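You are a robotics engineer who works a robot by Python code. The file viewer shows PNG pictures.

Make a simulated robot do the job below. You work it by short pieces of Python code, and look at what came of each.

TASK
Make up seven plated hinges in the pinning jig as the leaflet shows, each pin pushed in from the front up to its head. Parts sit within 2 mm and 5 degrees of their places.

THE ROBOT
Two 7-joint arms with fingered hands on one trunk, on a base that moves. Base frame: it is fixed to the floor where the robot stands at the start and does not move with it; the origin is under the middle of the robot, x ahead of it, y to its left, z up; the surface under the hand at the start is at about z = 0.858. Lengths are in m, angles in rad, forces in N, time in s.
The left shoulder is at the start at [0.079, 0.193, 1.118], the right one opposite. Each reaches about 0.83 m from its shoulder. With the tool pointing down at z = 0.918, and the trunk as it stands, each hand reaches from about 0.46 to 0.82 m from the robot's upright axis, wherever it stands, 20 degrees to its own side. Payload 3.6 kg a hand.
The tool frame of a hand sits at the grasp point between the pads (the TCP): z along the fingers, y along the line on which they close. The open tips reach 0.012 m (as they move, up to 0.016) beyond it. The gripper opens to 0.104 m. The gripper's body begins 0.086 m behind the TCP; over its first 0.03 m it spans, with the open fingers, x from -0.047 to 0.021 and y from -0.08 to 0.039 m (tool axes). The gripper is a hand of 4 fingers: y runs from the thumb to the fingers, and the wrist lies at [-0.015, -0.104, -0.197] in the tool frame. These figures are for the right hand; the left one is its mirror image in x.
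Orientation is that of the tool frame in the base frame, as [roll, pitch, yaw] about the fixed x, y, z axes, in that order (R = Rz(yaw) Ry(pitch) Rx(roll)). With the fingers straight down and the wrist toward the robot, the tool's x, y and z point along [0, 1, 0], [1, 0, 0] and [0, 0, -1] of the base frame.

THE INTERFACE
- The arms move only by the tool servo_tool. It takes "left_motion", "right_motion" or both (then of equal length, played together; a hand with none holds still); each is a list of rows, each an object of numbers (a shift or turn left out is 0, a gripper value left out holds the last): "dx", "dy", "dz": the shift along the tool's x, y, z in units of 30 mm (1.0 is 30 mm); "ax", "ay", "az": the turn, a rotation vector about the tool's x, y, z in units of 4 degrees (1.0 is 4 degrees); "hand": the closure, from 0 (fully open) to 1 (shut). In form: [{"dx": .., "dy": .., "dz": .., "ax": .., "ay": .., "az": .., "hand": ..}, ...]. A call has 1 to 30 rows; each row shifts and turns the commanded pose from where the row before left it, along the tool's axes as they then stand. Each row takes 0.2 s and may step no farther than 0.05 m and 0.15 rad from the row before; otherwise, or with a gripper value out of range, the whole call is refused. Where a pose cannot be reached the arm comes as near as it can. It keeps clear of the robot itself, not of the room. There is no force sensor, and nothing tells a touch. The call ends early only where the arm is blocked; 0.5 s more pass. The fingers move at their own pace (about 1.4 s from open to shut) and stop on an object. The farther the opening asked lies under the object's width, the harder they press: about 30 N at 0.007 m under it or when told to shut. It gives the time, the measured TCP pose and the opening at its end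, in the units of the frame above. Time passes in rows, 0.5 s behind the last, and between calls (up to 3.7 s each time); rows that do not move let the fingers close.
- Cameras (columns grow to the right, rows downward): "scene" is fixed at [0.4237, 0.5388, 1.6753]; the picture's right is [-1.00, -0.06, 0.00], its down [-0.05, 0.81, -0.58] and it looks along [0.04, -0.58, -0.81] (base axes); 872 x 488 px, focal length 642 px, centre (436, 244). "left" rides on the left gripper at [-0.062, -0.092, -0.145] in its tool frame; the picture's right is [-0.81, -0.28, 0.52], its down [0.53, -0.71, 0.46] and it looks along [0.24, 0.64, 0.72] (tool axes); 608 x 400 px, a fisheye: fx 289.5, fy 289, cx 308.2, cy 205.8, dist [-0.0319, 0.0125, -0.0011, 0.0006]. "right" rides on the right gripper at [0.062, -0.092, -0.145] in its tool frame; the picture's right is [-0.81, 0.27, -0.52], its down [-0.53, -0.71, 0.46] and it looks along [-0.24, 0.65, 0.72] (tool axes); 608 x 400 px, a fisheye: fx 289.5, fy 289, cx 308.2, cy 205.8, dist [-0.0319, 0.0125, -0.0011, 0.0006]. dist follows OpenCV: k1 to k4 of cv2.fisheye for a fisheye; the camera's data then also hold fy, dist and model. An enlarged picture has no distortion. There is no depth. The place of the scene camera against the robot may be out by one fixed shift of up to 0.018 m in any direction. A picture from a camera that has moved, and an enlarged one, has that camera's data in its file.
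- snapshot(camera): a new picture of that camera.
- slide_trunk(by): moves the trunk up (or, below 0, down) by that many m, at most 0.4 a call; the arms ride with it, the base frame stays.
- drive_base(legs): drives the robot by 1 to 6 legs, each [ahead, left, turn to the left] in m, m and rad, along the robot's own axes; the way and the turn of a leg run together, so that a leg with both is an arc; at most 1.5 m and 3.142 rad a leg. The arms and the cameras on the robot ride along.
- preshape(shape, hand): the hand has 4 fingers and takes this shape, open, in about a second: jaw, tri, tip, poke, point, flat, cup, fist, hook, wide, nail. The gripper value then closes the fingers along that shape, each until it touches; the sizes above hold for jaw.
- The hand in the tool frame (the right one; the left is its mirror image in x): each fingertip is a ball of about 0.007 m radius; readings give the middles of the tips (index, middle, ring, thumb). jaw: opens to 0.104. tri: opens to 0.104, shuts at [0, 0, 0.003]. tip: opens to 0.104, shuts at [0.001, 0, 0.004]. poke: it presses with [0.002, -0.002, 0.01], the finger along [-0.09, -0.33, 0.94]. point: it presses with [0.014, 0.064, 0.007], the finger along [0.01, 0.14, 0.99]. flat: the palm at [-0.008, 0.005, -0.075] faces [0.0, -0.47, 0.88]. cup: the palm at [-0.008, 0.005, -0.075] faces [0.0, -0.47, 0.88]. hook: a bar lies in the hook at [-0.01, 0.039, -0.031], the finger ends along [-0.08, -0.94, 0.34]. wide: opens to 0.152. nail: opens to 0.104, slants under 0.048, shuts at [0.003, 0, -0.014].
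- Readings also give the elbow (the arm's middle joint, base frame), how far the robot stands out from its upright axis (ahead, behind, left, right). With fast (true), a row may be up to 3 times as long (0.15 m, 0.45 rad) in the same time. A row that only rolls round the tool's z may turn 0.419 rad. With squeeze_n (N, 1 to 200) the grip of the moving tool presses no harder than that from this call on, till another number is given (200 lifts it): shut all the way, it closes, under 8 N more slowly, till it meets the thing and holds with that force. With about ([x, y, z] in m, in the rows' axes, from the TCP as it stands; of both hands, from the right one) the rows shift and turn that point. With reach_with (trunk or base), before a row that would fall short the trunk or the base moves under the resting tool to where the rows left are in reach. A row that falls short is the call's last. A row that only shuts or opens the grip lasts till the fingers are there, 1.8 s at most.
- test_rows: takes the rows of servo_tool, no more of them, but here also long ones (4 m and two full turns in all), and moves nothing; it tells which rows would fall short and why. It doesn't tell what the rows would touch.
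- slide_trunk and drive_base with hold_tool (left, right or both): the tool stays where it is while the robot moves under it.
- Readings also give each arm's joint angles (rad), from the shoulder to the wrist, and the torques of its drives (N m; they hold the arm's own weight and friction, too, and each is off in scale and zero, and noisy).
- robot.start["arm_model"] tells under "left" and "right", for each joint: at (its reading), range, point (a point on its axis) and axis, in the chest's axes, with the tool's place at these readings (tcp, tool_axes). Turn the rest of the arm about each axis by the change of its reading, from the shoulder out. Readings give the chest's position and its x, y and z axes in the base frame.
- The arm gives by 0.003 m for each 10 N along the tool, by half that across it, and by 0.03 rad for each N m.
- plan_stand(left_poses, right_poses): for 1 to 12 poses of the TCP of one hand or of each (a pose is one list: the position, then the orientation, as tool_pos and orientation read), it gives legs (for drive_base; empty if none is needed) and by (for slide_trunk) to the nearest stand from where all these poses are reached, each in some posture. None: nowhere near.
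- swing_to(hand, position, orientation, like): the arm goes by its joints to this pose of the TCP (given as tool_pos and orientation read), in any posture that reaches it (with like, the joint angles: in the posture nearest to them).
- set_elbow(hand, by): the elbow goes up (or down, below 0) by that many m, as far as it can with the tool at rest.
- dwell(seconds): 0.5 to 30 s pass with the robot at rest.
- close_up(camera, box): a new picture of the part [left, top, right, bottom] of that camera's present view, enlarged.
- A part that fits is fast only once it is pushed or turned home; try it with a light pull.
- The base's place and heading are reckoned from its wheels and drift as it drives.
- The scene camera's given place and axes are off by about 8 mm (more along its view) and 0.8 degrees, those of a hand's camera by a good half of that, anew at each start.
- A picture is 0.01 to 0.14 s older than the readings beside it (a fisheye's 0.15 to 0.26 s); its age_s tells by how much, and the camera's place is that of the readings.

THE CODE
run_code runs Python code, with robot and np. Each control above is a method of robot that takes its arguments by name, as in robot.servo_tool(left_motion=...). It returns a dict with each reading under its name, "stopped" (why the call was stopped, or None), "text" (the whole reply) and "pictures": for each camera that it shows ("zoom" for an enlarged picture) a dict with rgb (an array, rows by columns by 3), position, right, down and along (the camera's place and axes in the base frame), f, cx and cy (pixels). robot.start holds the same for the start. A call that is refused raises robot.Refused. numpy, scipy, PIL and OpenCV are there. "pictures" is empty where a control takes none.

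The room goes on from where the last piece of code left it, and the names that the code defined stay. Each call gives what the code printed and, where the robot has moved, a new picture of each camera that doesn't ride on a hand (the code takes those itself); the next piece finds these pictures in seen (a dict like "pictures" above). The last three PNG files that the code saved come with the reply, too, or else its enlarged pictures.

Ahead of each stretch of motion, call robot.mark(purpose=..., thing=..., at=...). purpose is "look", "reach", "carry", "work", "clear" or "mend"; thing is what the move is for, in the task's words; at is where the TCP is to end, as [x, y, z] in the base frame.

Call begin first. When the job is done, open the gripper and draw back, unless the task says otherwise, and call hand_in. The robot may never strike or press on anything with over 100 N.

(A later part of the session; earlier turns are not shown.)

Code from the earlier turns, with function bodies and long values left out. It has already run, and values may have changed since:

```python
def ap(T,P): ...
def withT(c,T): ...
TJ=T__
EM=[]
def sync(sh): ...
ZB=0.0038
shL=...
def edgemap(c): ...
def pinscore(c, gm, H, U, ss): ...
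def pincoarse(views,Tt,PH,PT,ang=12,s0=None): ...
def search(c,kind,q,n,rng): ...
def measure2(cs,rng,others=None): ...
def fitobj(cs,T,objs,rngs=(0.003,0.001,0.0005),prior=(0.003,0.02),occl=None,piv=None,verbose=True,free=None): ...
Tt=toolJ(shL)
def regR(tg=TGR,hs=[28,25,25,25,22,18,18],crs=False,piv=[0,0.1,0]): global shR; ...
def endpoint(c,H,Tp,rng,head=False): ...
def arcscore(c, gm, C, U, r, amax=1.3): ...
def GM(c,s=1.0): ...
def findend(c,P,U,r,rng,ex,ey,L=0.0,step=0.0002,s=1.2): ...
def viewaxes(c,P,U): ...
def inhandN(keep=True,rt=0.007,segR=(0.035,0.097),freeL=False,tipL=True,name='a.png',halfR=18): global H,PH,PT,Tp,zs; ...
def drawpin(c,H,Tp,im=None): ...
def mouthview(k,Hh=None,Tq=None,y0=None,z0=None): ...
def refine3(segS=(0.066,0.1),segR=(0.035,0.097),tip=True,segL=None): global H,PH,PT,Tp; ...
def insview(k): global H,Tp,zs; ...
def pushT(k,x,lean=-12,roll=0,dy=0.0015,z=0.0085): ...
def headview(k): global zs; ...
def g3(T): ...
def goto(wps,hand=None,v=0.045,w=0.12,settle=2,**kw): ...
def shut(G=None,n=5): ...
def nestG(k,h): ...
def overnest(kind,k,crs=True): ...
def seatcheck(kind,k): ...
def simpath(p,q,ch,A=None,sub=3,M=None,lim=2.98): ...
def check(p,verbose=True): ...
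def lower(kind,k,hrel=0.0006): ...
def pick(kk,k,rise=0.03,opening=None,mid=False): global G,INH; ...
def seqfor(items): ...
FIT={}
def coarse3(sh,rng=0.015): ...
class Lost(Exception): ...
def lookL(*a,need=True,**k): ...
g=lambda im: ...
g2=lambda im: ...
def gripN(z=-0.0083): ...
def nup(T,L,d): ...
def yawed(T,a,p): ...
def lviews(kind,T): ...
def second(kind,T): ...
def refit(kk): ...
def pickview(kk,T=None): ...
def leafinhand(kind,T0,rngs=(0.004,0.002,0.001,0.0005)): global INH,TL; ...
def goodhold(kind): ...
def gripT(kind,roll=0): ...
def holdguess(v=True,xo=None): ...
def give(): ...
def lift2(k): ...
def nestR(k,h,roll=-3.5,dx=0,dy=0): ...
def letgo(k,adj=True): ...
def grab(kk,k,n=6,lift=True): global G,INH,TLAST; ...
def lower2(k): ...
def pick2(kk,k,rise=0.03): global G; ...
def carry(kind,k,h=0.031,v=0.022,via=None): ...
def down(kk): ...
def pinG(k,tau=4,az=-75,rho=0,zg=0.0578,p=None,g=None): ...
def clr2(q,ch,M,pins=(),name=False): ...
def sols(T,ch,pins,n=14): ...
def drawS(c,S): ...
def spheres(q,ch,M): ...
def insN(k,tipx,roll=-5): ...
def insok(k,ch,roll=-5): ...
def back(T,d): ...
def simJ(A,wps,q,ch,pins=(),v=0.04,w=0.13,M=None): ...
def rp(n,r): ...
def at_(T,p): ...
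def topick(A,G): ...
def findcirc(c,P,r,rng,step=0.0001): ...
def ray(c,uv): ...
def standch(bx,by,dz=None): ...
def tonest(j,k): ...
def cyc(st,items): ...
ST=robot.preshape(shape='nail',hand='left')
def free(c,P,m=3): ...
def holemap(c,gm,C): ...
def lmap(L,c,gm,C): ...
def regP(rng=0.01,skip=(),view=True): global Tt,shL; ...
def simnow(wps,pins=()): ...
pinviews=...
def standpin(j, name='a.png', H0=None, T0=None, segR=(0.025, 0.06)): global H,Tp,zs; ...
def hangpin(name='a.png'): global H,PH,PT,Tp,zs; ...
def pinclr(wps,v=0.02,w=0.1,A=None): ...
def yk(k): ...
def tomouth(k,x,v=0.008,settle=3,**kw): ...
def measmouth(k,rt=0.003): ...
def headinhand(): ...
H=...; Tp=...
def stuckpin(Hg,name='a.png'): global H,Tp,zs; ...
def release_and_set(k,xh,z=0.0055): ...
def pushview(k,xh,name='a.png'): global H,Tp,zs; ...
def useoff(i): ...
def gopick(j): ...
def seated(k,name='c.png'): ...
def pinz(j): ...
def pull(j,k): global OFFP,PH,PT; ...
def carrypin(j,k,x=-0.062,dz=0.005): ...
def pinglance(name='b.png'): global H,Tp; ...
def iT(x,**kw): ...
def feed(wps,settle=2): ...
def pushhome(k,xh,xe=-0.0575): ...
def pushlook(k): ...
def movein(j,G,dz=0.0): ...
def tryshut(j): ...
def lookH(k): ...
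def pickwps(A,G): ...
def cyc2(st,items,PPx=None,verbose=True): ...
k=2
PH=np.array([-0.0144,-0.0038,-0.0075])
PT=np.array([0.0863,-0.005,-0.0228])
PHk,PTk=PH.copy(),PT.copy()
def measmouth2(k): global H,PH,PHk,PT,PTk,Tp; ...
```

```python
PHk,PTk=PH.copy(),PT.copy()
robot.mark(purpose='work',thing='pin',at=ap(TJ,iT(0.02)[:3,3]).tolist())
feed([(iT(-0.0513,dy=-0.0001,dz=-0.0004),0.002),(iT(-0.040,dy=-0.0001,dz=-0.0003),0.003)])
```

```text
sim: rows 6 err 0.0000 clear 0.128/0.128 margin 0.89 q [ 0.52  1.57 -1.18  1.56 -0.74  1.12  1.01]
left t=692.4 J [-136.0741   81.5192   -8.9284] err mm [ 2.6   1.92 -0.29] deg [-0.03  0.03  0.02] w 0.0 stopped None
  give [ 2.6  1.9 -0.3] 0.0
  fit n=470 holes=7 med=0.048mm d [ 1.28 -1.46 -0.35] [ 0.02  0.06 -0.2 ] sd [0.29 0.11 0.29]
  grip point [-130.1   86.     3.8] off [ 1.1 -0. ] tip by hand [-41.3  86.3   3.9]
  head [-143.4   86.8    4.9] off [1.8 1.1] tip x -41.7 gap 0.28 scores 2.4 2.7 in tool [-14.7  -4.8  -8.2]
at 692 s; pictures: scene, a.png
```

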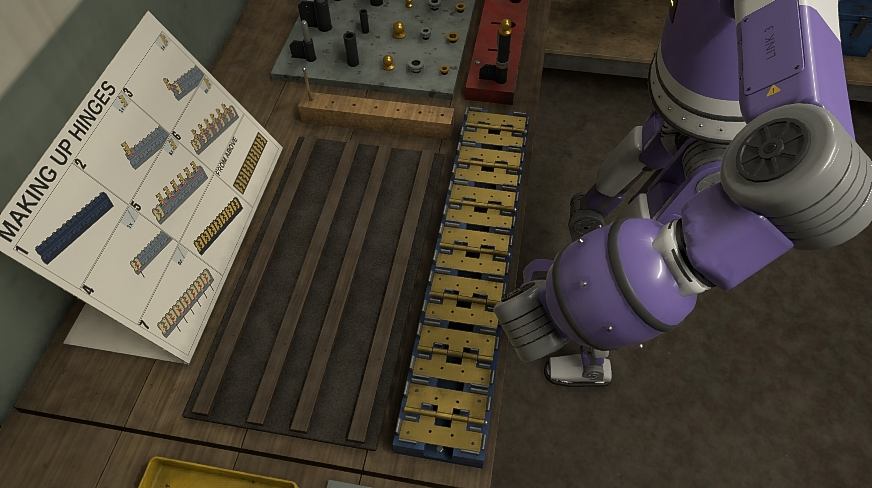

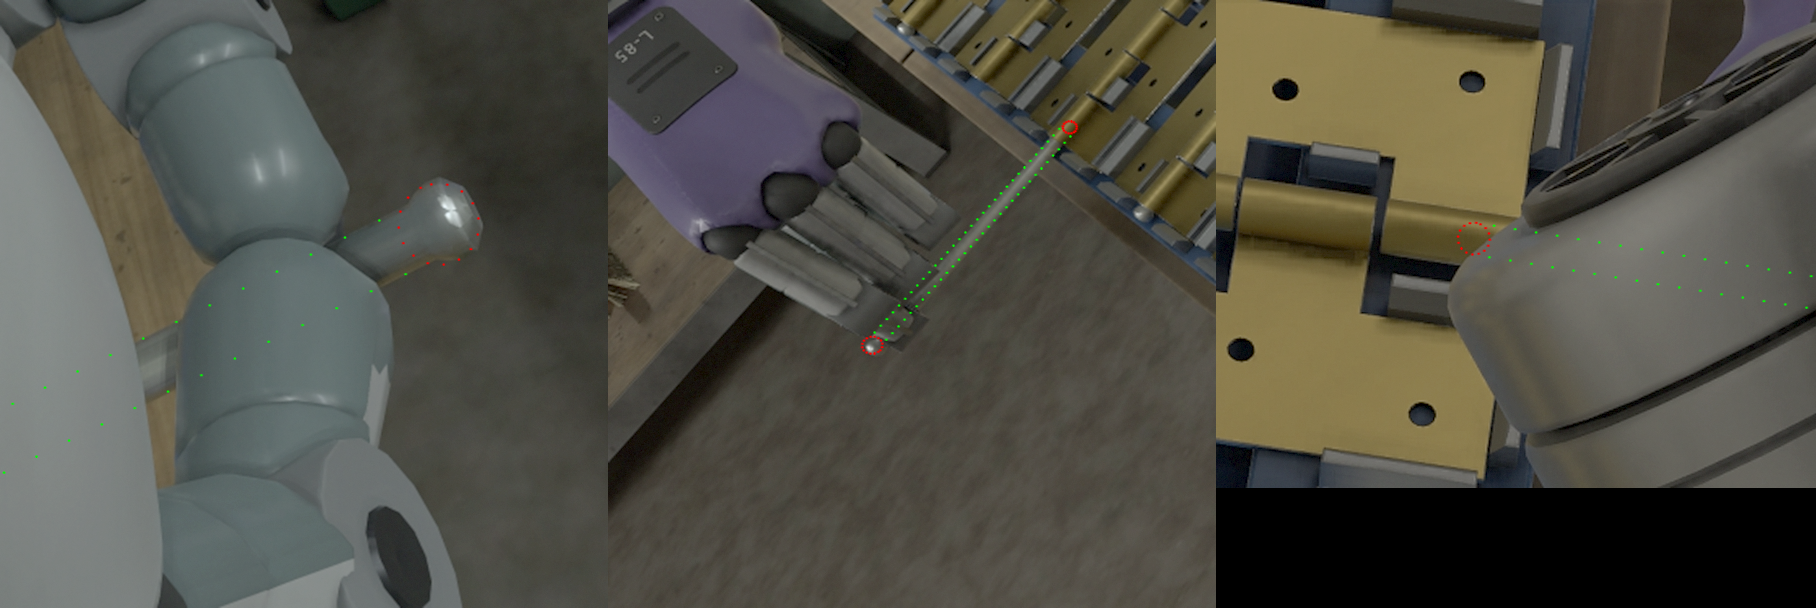

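```python
feed([(iT(-0.033,dz=0.0002,dy=-0.0001),0.004),(iT(-0.001,dz=0.0003,dy=-0.0002),0.005)])
```

```text
sim: rows 11 err 0.0000 clear 0.127/0.127 margin 0.80 q [ 0.59  1.47 -1.13  1.46 -0.82  1.21  1.1 ]
left t=695.1 J [-96.1487  78.6386  -8.405 ] err mm [2.06 0.25 0.19] deg [-0.08 -0.19 -0.24] w 0.0 stopped None
  give [2.1 0.3 0.2] 0.0
  fit n=586 holes=7 med=0.038mm d [ 0.99 -0.52 -0.6 ] [ 0.04 -0.14  0.32] sd [0.29 0.15 0.4 ]
  grip point [-90.8  85.6   4.8] off [0.6 1. ] tip by hand [-2.  85.1  4.6]
  head [-104.1   86.     5.7] off [1.1 1.9] tip x -2.4 gap 0.26 scores 2.0 2.9 in tool [-14.6  -4.4  -8. ]
at 695 s; pictures: scene, a.png
```

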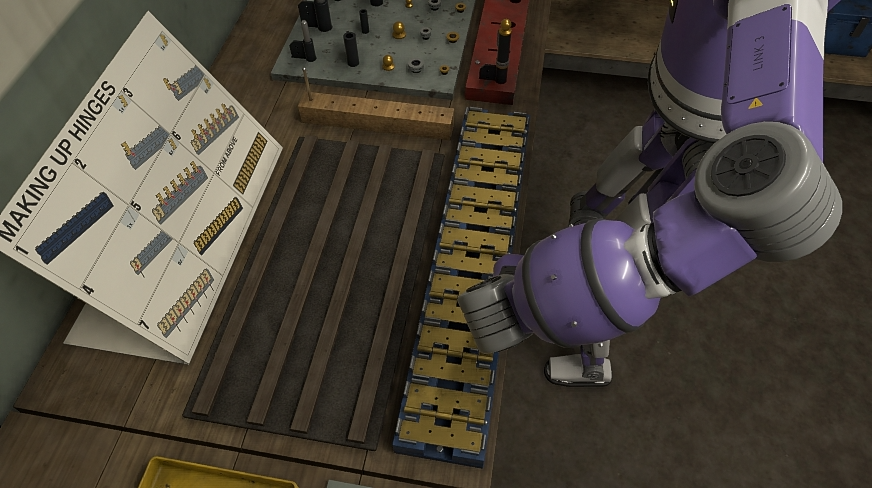

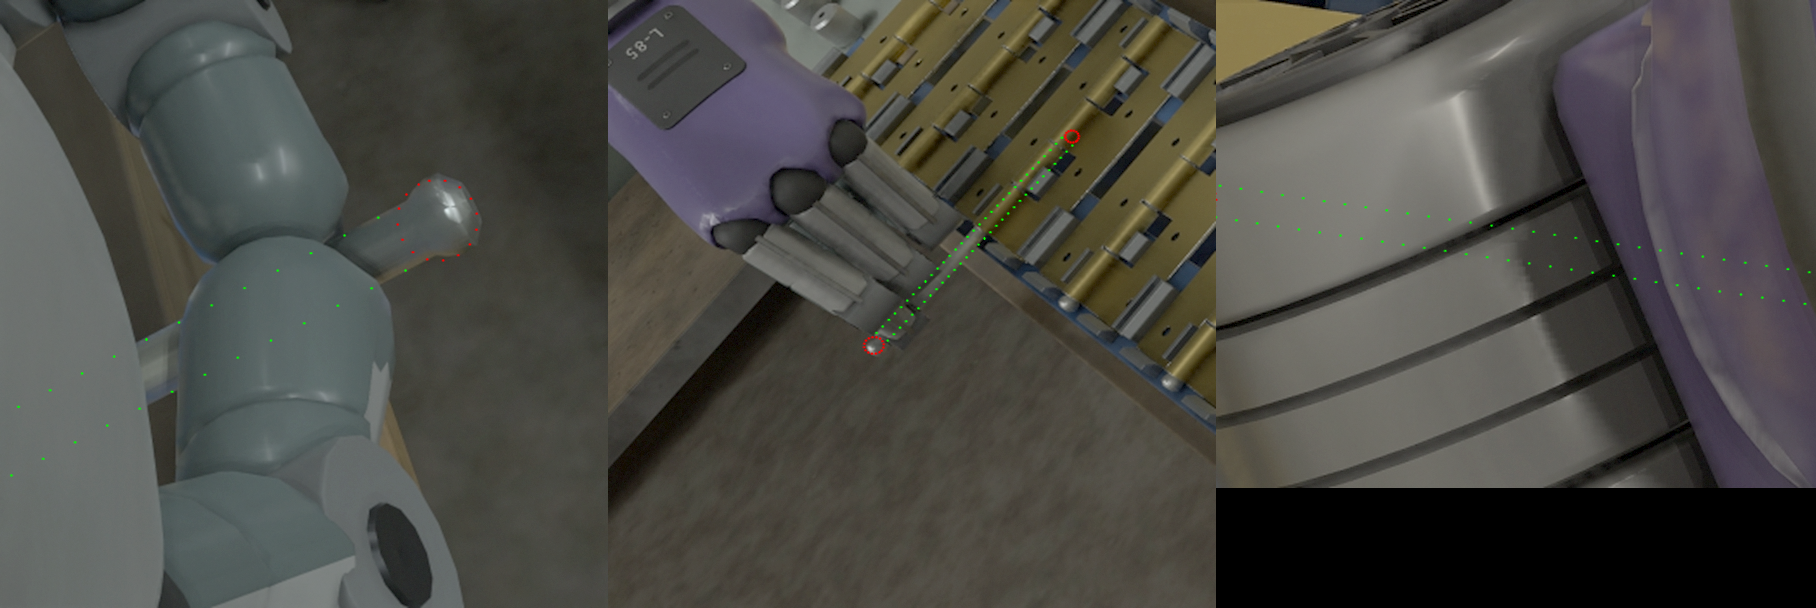

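```python
feed([(iT(0.003,dz=0.0001,dy=0.0),0.004),(iT(0.0215,dz=0.0001,dy=0.0),0.005)])
xh=H[0]
if xh>-0.084 and np.abs(H[1:]-[yk(k),ZB]).max()<0.0022:
    release_and_set(k,xh,z=0.0065); lookH(k); pushview(k,xh,'b.png')
```

```text
sim: rows 7 err 0.0000 clear 0.128/0.128 margin 0.75 q [ 0.64  1.41 -1.1   1.4  -0.86  1.26  1.14]
left t=697.0 J [-72.284   76.9644 -10.3507] err mm [ 2.25 -1.05 -0.71] deg [-0.17 -0.1   0.08] w 0.0 stopped None
  give [ 2.2 -1.1 -0.7] 0.0
  fit n=609 holes=6 med=0.042mm d [0.3  0.45 0.98] [-0.18 -0.22 -0.22] sd [0.2  0.12 0.32]
  grip point [-67.6  84.4   3. ] off [-0.6 -0.8] tip by hand [21.2 84.7  2.7]
  head [-82.2  84.    3.2] off [-1.  -0.6] tip x 19.5 gap 0.21 scores 1.7 3.8 in tool [-15.8  -3.7  -7. ]
left t=698.4 J [-70.2299  78.3175 -10.1519] err mm [ 4.45  0.05 -0.51] deg [-0.09  0.01 -0.05] w 0.016 stopped None
   sim    n=8 err 0.0001 clr 0.002 jig/7@0 marg 0.75 dq 0.16 [ 0.47  1.67 -1.24  1.63 -0.46  0.8   0.59]
  sim: rows 9 err 0.0002 clear 0.126/0.126 margin 0.75 q [ 0.48  1.67 -1.24  1.63 -0.47  0.8   0.59]
left t=700.7 J [-99.7096  99.9703 -10.1594] err mm [1.94 0.12 0.84] deg [ 0.08  0.02 -0.19] w 0.016 stopped None
  give [1.9 0.1 0.8] 0.016 [[-0.0029, 0.0154, -0.0132], [0.0085, -0.004, -0.0466], [0.025, -0.0069, -0.0554], [-0.0032, -0.0155, -0.0149]]
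  fit n=513 holes=6 med=0.060mm d [-0.53  0.28  0.23] [-0.39  0.13  0.24] sd [0.38 0.13 0.31]
  hand was off by [ 0.6  0.  -0.3] 0.48 deg
  head right [-81.8  85.    4.2] 2.2 left [-82.8  85.    3.7] 1.7 index [-99.5  85.9   4.9] axis y 85.0
at 701 s; pictures: scene, a.png, b.png
```

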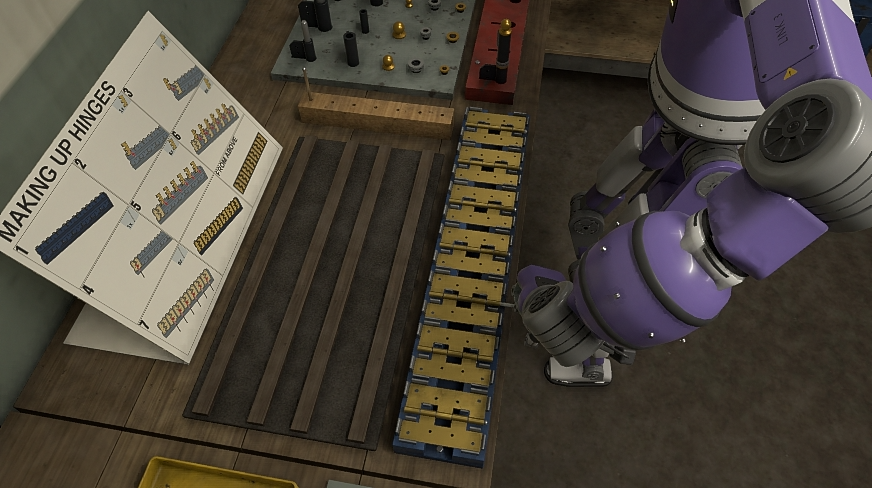

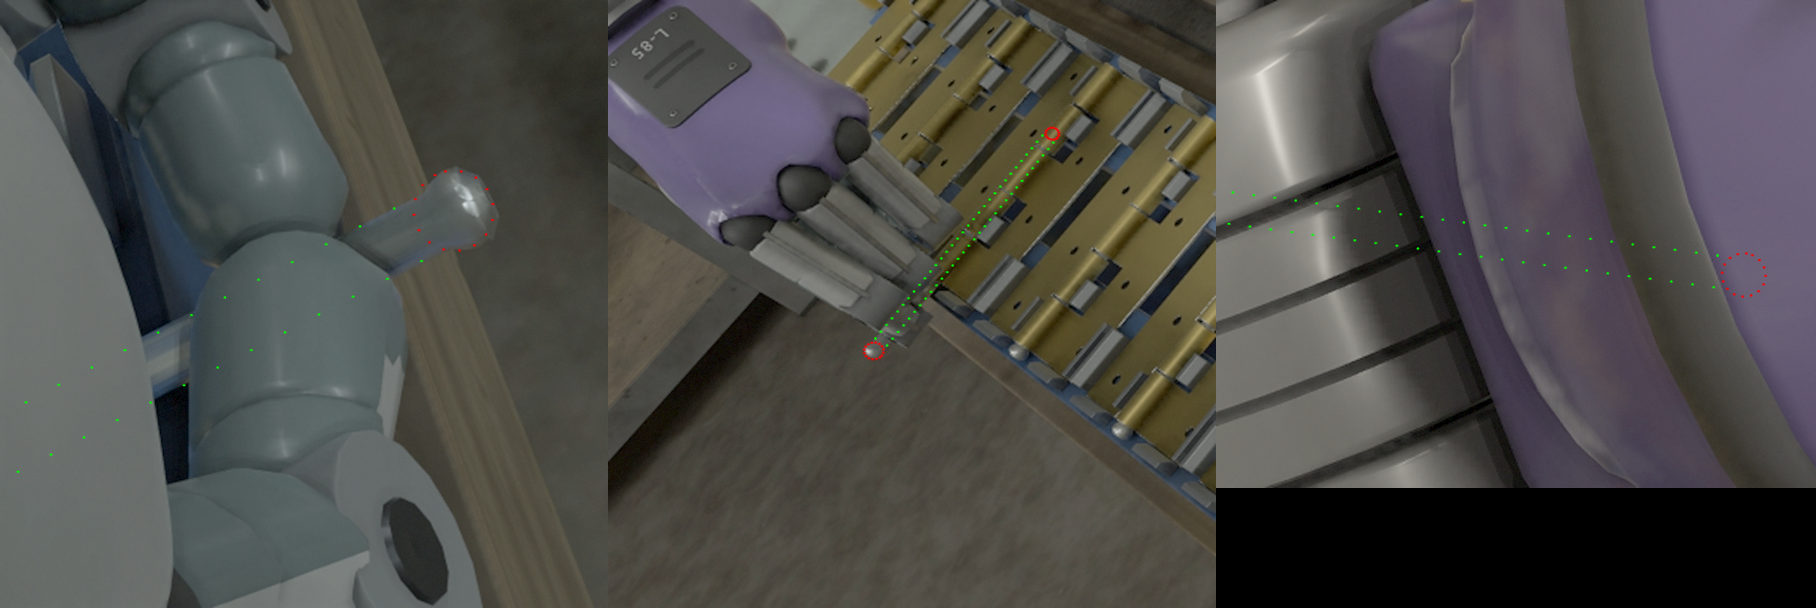

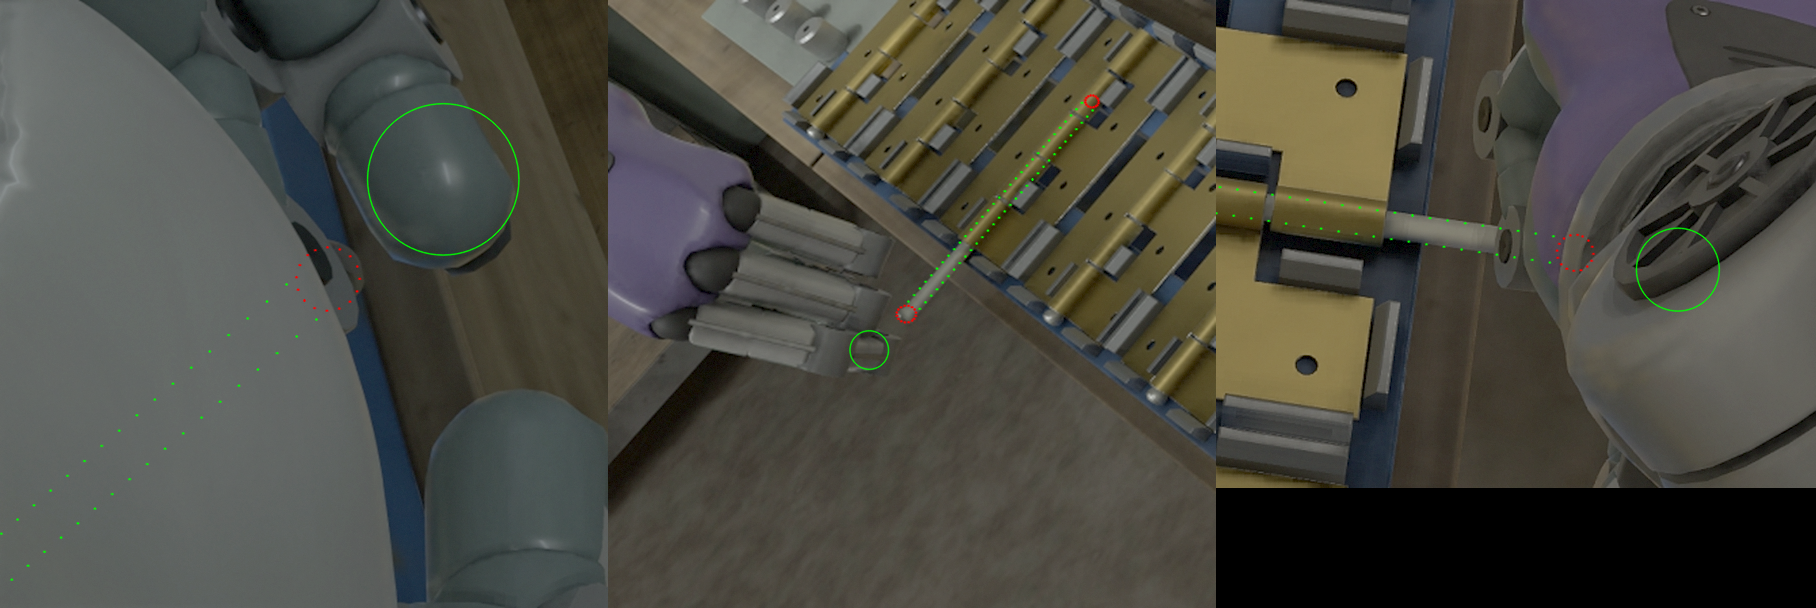

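```python
pushhome(k,xh,xe=-0.057)
```

```text
sim: rows 12 err 0.0000 clear 0.141/0.141 margin 0.89 q [ 0.52  1.58 -1.14  1.54 -0.61  0.89  0.75]
left t=703.9 J [-61.132   99.9482  -8.8284] err mm [-2.11  0.25  0.03] deg [-0.12 -0.15 -0.33] w 0.0158 stopped None
  give [-2.1  0.3  0. ] [-0.0029, 0.0154, -0.0132]
at 704 s; pictures: scene, a.png
```

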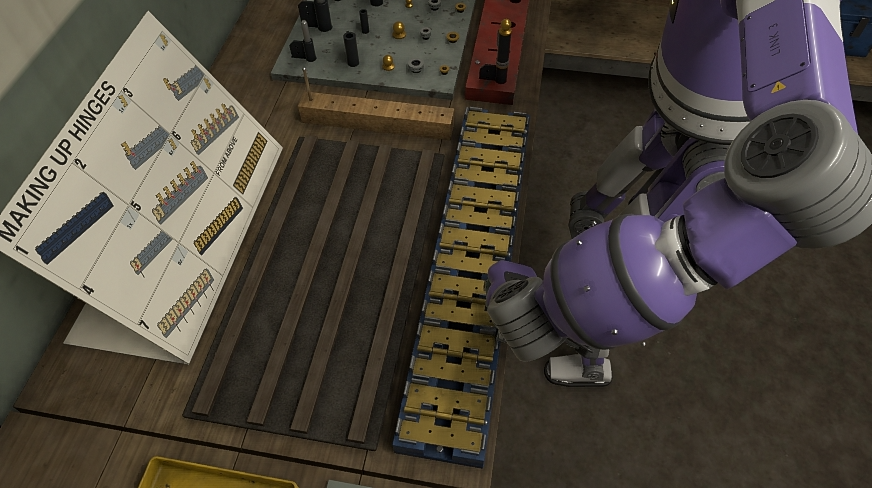

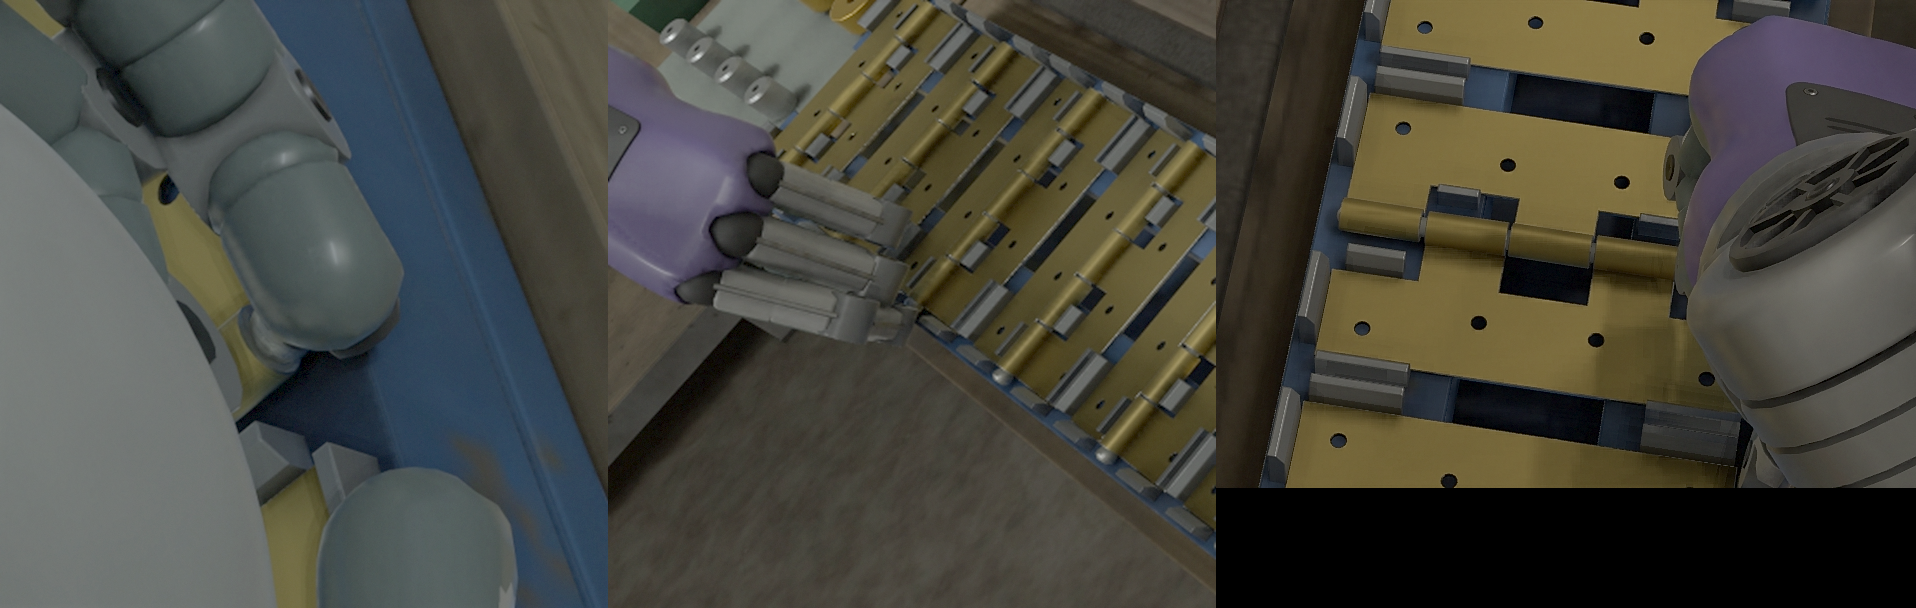

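```python
G=gopick(6)
if G is not None: regP(0.007); pinviews(6); seated(2)
```

```text
sim    n=24 err 0.0001 clr 0.001 jig/6@0 marg 0.57 dq 0.16 [ 0.83  0.39 -0.87  0.91 -0.2   0.4   2.37]
  least clearance (np.float64(0.029350643172826155), 'pin6/6')
  sim: rows 24 err 0.0002 clear 0.023/0.023 margin 0.58 q [ 0.83  0.39 -0.88  0.91 -0.2   0.4   2.36]
left t=709.4 J [ 322.1686 -269.5936   60.0077] err mm [ 0.36 -2.58  0.72] deg [-0.13 -0.27 -0.25] w 0.0164 stopped None
  give [ 0.4 -2.6  0.7] [0.848, 0.384, -0.895, 0.88, -0.154, 0.417, 2.33]
  coarse [ 1.   0.5 -0. ] score 2.00 of 2
  regP [('hole', 5, 3.2), ('head', 6, 2.7)] res mm [0.01 0.01] moved [-0.9 -0.9 -0. ] [-0.08  0.07  0.06] sd tool [0.2  0.25 0.43]
  pin in tool [ 2.   0.7 12.8] want [ -3.   -0.3 -11.3] tips [[-3.2, 16.4, -13.9], [-2.6, -16.4, -14.5]]
  head x: right -51.2 (3.0) scene -50.2 (3.2)
at 709 s; pictures: scene, a.png, b.png, c.png
```

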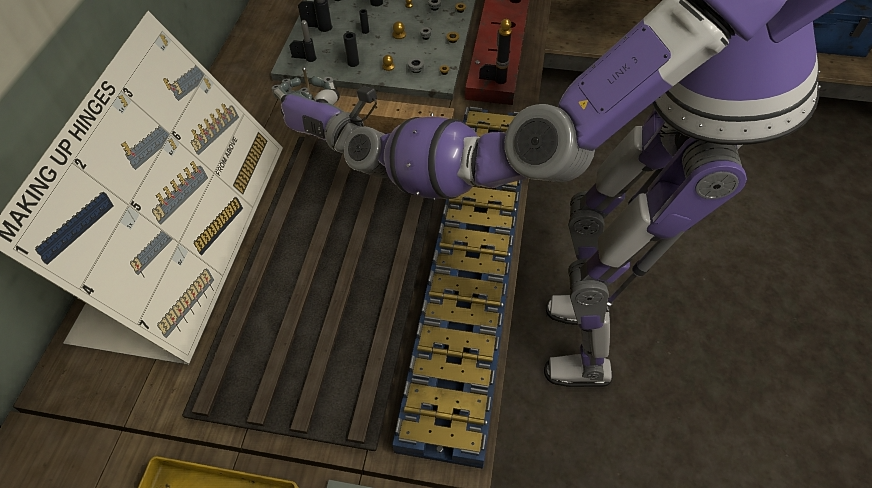

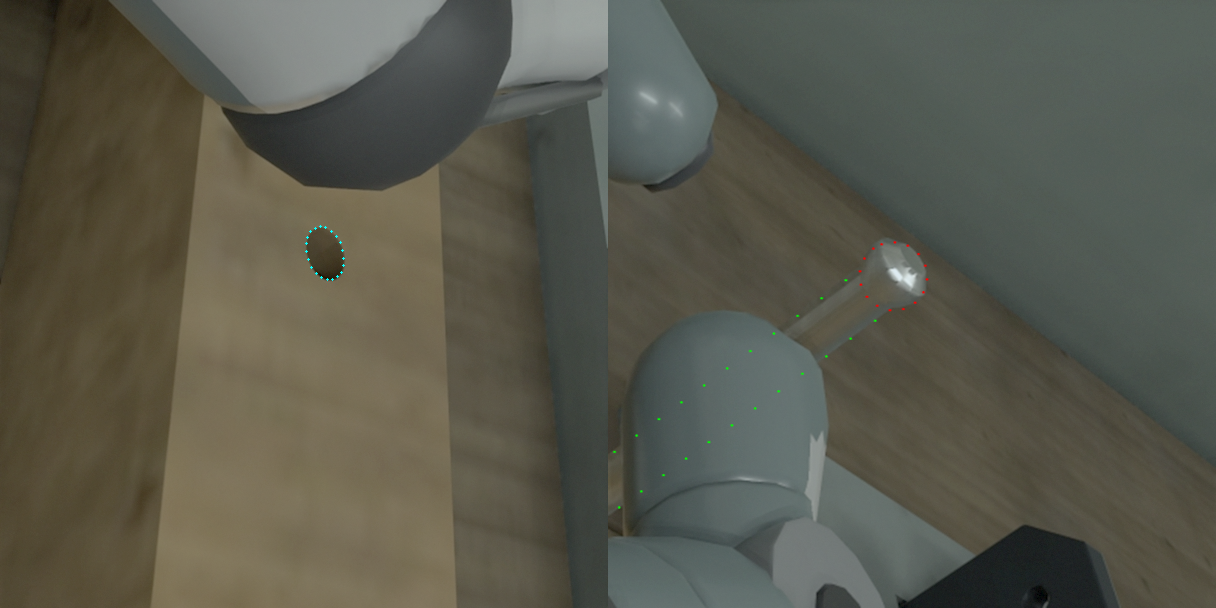

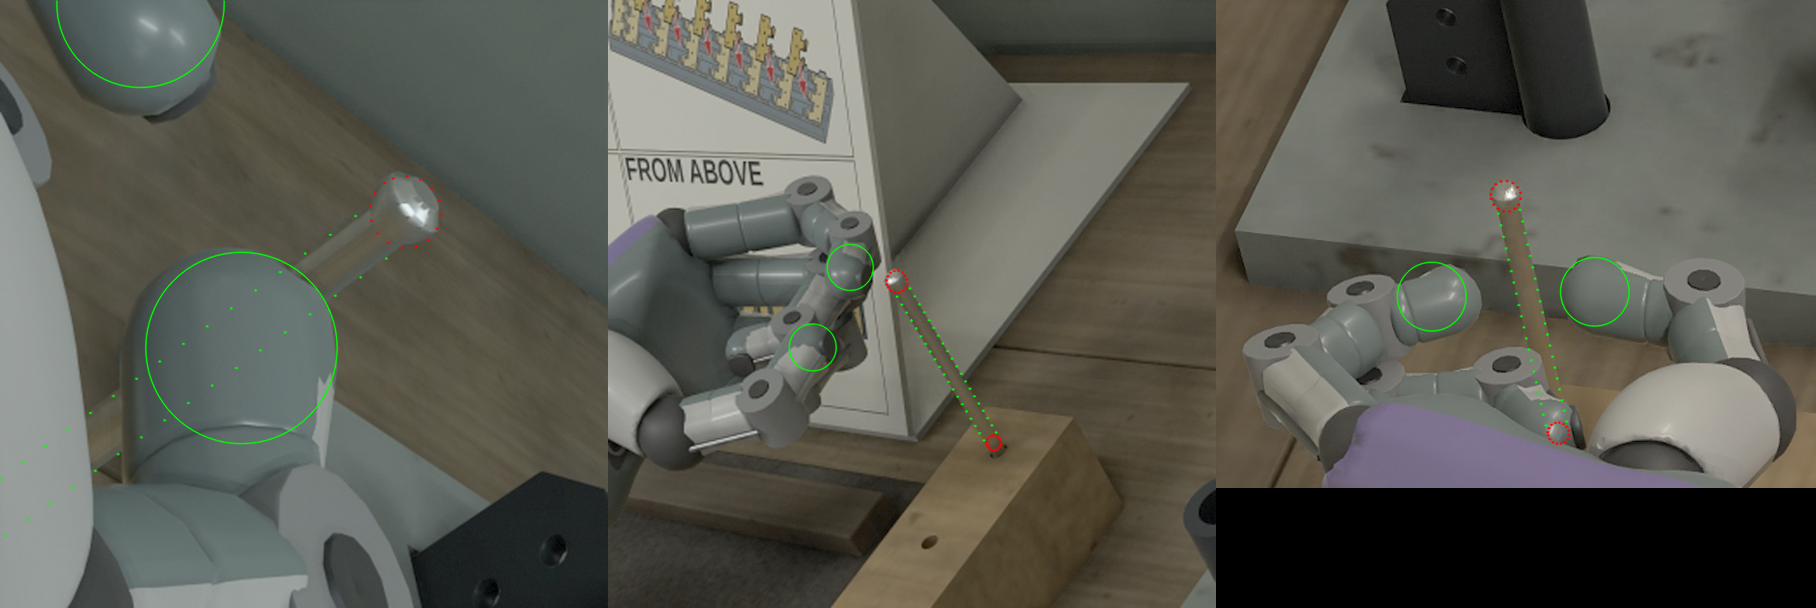

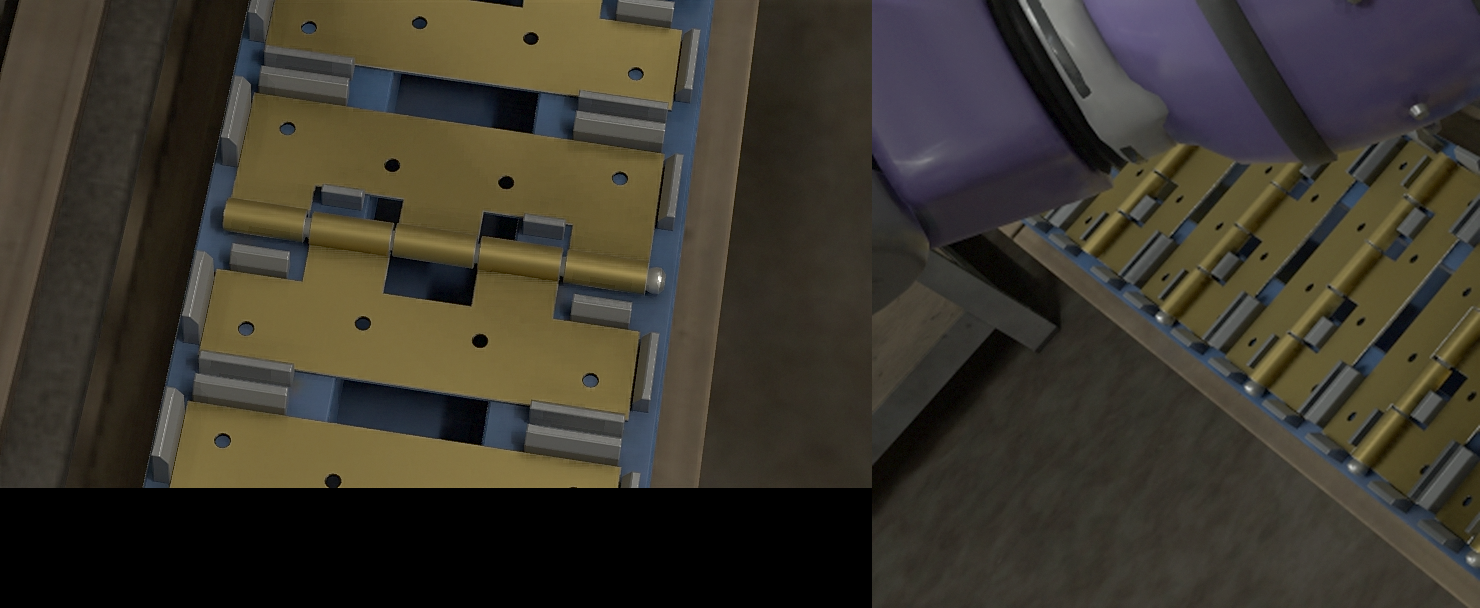

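```python
def tryshut(j):
    regP(0.003,view=False); pz=pinz(j); print('  pin in tool',np.round(pz*1000,1))
    if -0.0135<pz[2]<-0.0102 and -0.003<pz[1]<0.001 and FIT['sdP'].max()<0.0005:
        sync(shL); shut(None,5); print('  give',np.round(give()*1000,1), ST['left_grip_width'])
        global Tt,shL_
        c0=robot.snapshot(camera='left')['pictures']['left']; shL['full']=withT(c0,shL['Tc']); standpin(j); return True
    pinviews(j); return False
movein(6,back(G,-0.0003))
```

```text
sim    n=5 err 0.0001 clr 0.027 leaflet/2@4 marg 0.68 dq 0.03 [ 0.87  0.3  -0.88  0.78 -0.16  0.44  2.29]
   [(0.036, 'leaflet/2'), (0.033, 'leaflet/2'), (0.029, 'leaflet/2'), (0.027, 'leaflet/2'), (0.027, 'leaflet/2')] no pins (np.float64(0.026726183404310593), 'leaflet/2')
  sim: rows 5 err 0.0000 clear 0.014/0.014 margin 0.68 q [ 0.87  0.3  -0.88  0.78 -0.16  0.44  2.29]
left t=710.9 J [ 328.4572 -291.9859   50.4552] err mm [-1.32 -2.1  -0.27] deg [-0.11  0.11 -0.57] w 0.0164 stopped None
  give [-1.3 -2.1 -0.3]
  coarse [ 1.5 -0.5  0.5] score 1.95 of 2
  regP [('hole', 5, 3.0), ('head', 6, 2.5)] res mm [0.01 0.01] moved [-1.3  0.7 -0.8] [ 0.14 -0.13 -0.08] sd tool [0.25 0.22 0.38]
  pin in tool [ -3.9   0.8 -11.3]
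left t=712.8 J [ 328.7072 -291.5528   50.2556] err mm [-1.02 -1.7  -0.47] deg [-0.11  0.11 -0.57] w 0.0 stopped None
  give [-1.  -1.7 -0.5] 0.0
  head score 2.85 [-3.  -3.5 -0.9]
  head score 2.49 [-4.6  0.  -2.5]
  gap [np.float64(1.56), np.float64(1.56)]
  head [ 322.5 -269.3   72.8] moved [-5.4 -0.2 -0.7] tilt deg [3.7 0.1]
  t=712.8 pin in tool: head [-15.6   -4.07 -14.34] tip [84.94 -0.94  1.36] @idx [ -3.85 -13.23] @mid [ -3.31 -10.53] tips [[-3.8, 6.4, -12.4], [8.1, -3.7, -52.3], [-2.8, -9.1, -14.8]]
at 713 s; pictures: scene, a.png
```

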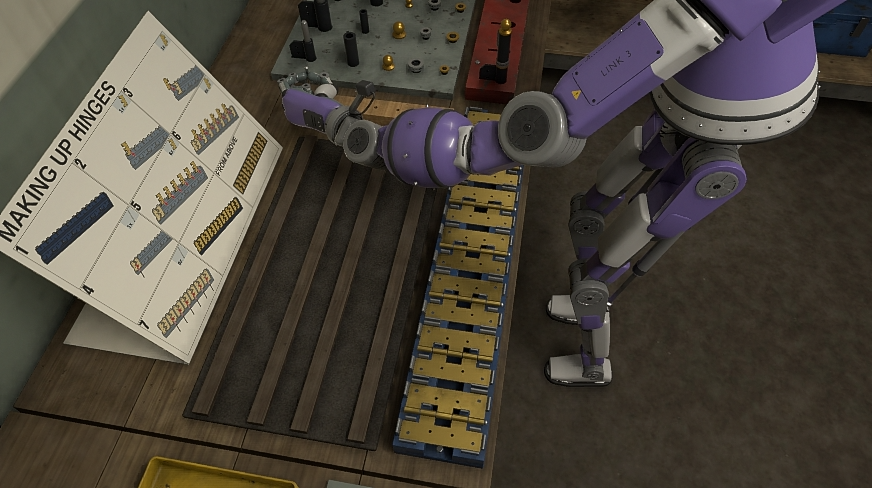

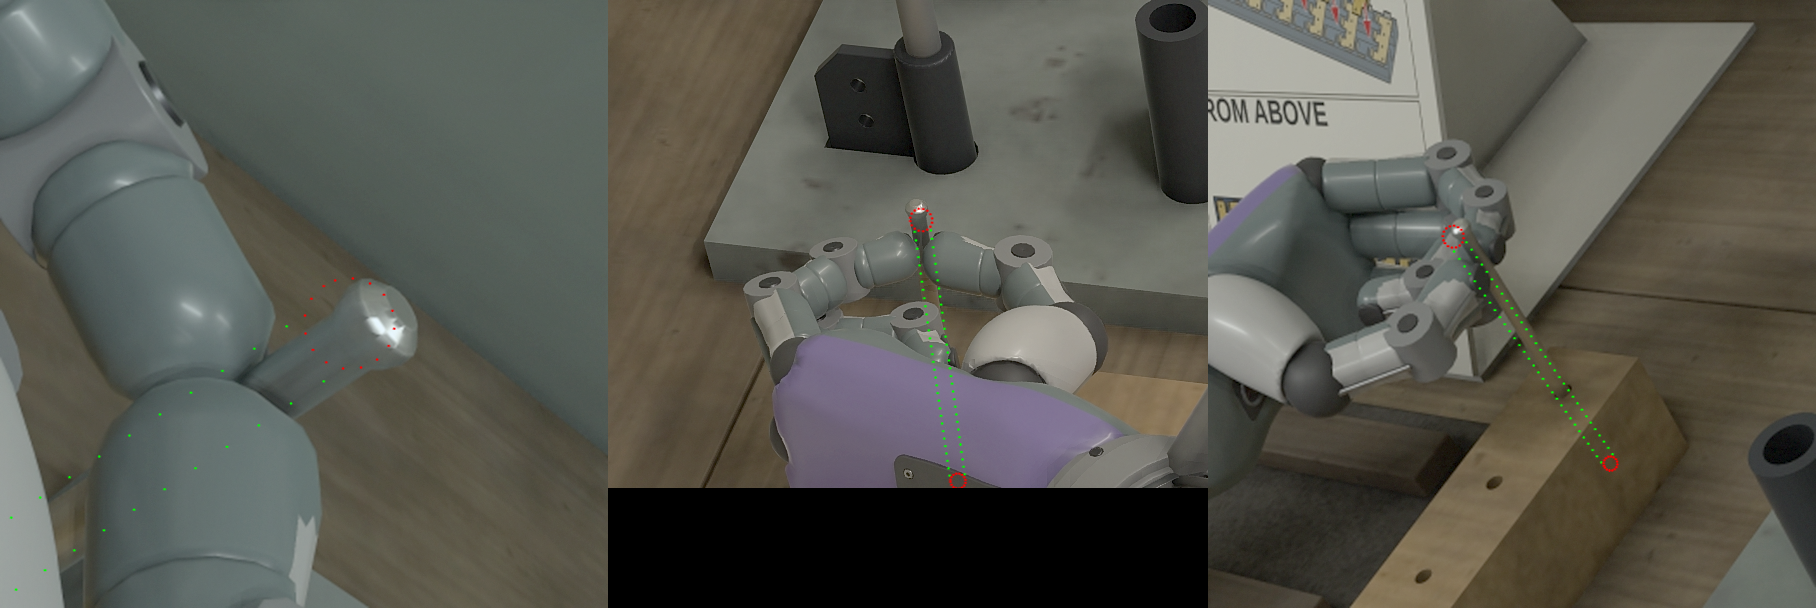

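```python
k=1; pull(6,k)
```

```text
sim    n=9 err 0.0001 clr 0.028 leaflet/2@0 marg 0.61 dq 0.05 [ 0.87  0.36 -0.88  0.94 -0.11  0.38  2.4 ]
  sim: rows 9 err 0.0000 clear 0.014/0.014 margin 0.61 q [ 0.87  0.36 -0.88  0.94 -0.11  0.38  2.4 ]
left t=715.1 J [ 334.1882 -291.2083  103.6466] err mm [-0.18 -2.85  0.69] deg [-0.25  0.03 -0.34] w 0.0 stopped None
  give [-0.2 -2.9  0.7] 0.0
  coarse [-0.5 -0.  -0.5] score 2.00 of 2
  regP [('hole', 5, 3.5), ('hole', 6, 3.1)] res mm [0. 0.] moved [ 0.9 -0.5  0. ] [0.   0.02 0.03] sd tool [0.62 0.41 0.73]
  head score 1.65 [ 0.3  0.5 -0.3]
  head score 3.50 [1.2 0.2 0.5]
  gap [np.float64(0.23), np.float64(0.23)]
  dir [ -3. -12.] 3.679072922290048 0.7713195665943964 0.5935285844862536
  pin fit n=19 ends=3 med=0.055 len=101.80 dH [ 0.2   0.08 -0.11] dT [-0.85 -0.86 -0.17]
  t=715.1 pin in tool: head [-15.38  -2.6   -6.42] tip [ 84.11  -9.09 -26.96] @idx [-3.05 -7.84] @mid [ -4.18 -11.41] tips [[-2.9, 4.5, -13.6], [7.4, -2.9, -57.2], [-3.4, -9.9, -15.0]]
at 715 s; pictures: scene, a.png
```

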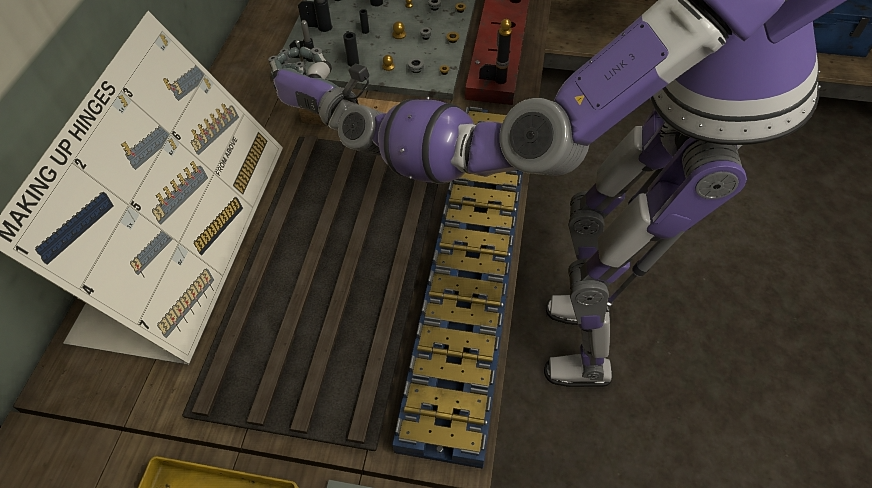

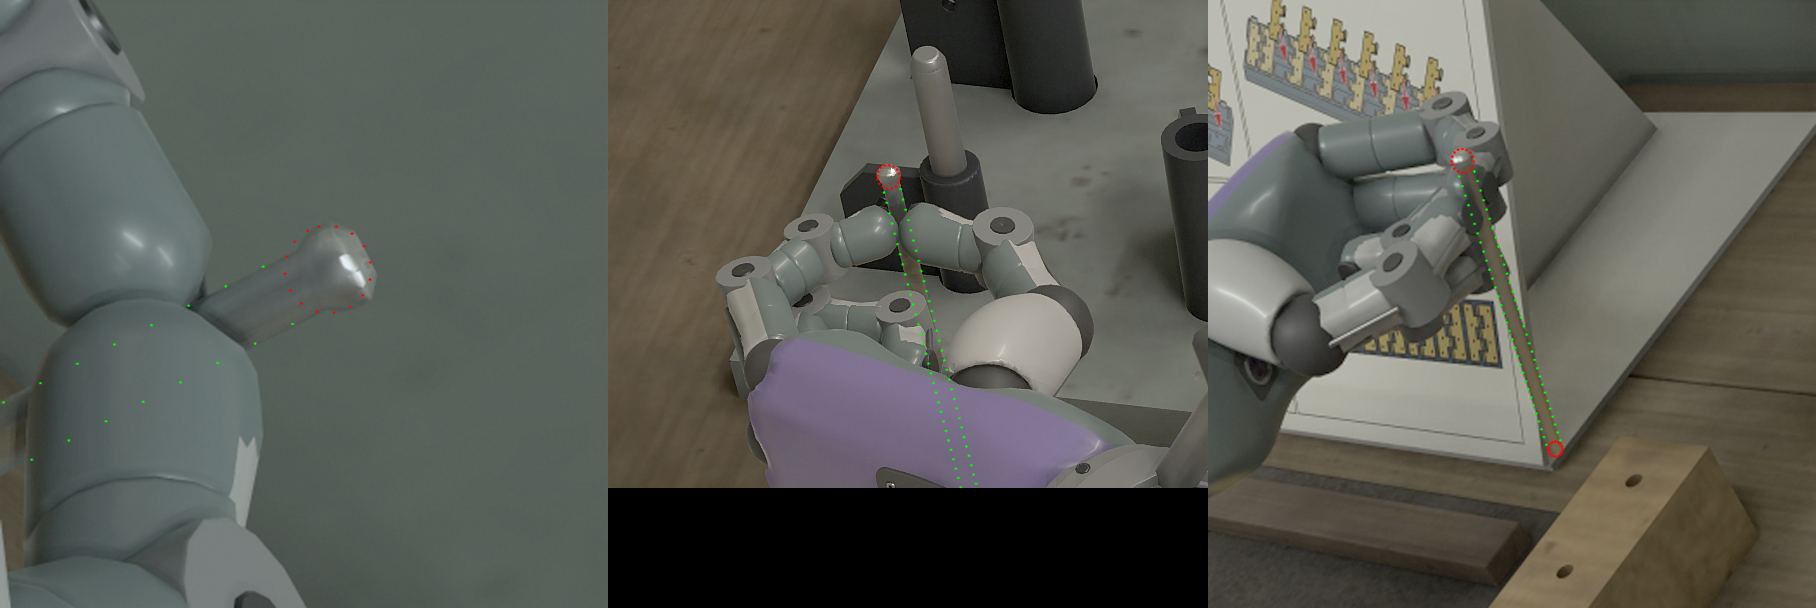

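```python
PH=np.array([-0.0157,-0.0038,-0.0077]); PT=np.array([0.0850,-0.006,-0.0228])
if carrypin(6,k,x=-0.063,dz=0.004):
    lookH(k); OFFI=len(EM)-1; pinglance(); inhandN(freeL=True,rt=0.008); mouthview(k)
```

```text
sim    n=22 err 0.0001 clr 0.050 leaflet/2@0 marg 0.49 dq 0.16 [ 0.39  1.52 -1.05  1.2  -0.7   1.36  0.79]
  pin clearance 0.0207 block @0 of 39
  sim: rows 39 err 0.0001 clear 0.050/0.050 margin 0.48 q [ 0.4   1.52 -1.06  1.2  -0.7   1.36  0.79]
left t=724.0 J [-157.9196  163.1935   -4.1392] err mm [ 2.86 -2.2  -0.04] deg [ 0.04  0.07 -0.21] w 0.0 stopped None
  give [ 2.9 -2.2 -0. ] 0.0 [0.342, 1.525, -1.0, 1.204, -0.703, 1.36, 0.794]
  fit n=415 holes=5 med=0.071mm d [-0.16  2.24  0.23] [-0.43  0.33  0.2 ] sd [0.36 0.12 0.29]
  hand was off by [ 0.2 -1.8 -1. ] 0.57 deg
  guess [-164.7  168.4    6.8] [-62.9 168.1   7.4]
  ends 2.15 4.49 shaft 4.09 len 101.44
  pin fit n=18 ends=2 med=0.006 len=101.51 dH [-0.02 -0.06 -0.22] dT [ 0.03 -0.15  0.05]
  t=724.0 pin in tool: head [-15.55  -4.46  -8.29] tip [ 84.4   -0.61 -25.59] @idx [-4.19 -9.51] @mid [ -3.52 -12.51] tips [[-2.9, 4.5, -13.6], [7.4, -2.9, -57.2], [-1.5, -9.7, -15.3]]
  pin J head [-164.48  169.11    7.29] tip [-63.22 162.91  10.64]
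at 724 s; pictures: scene, b.png, a.png, c.png
```

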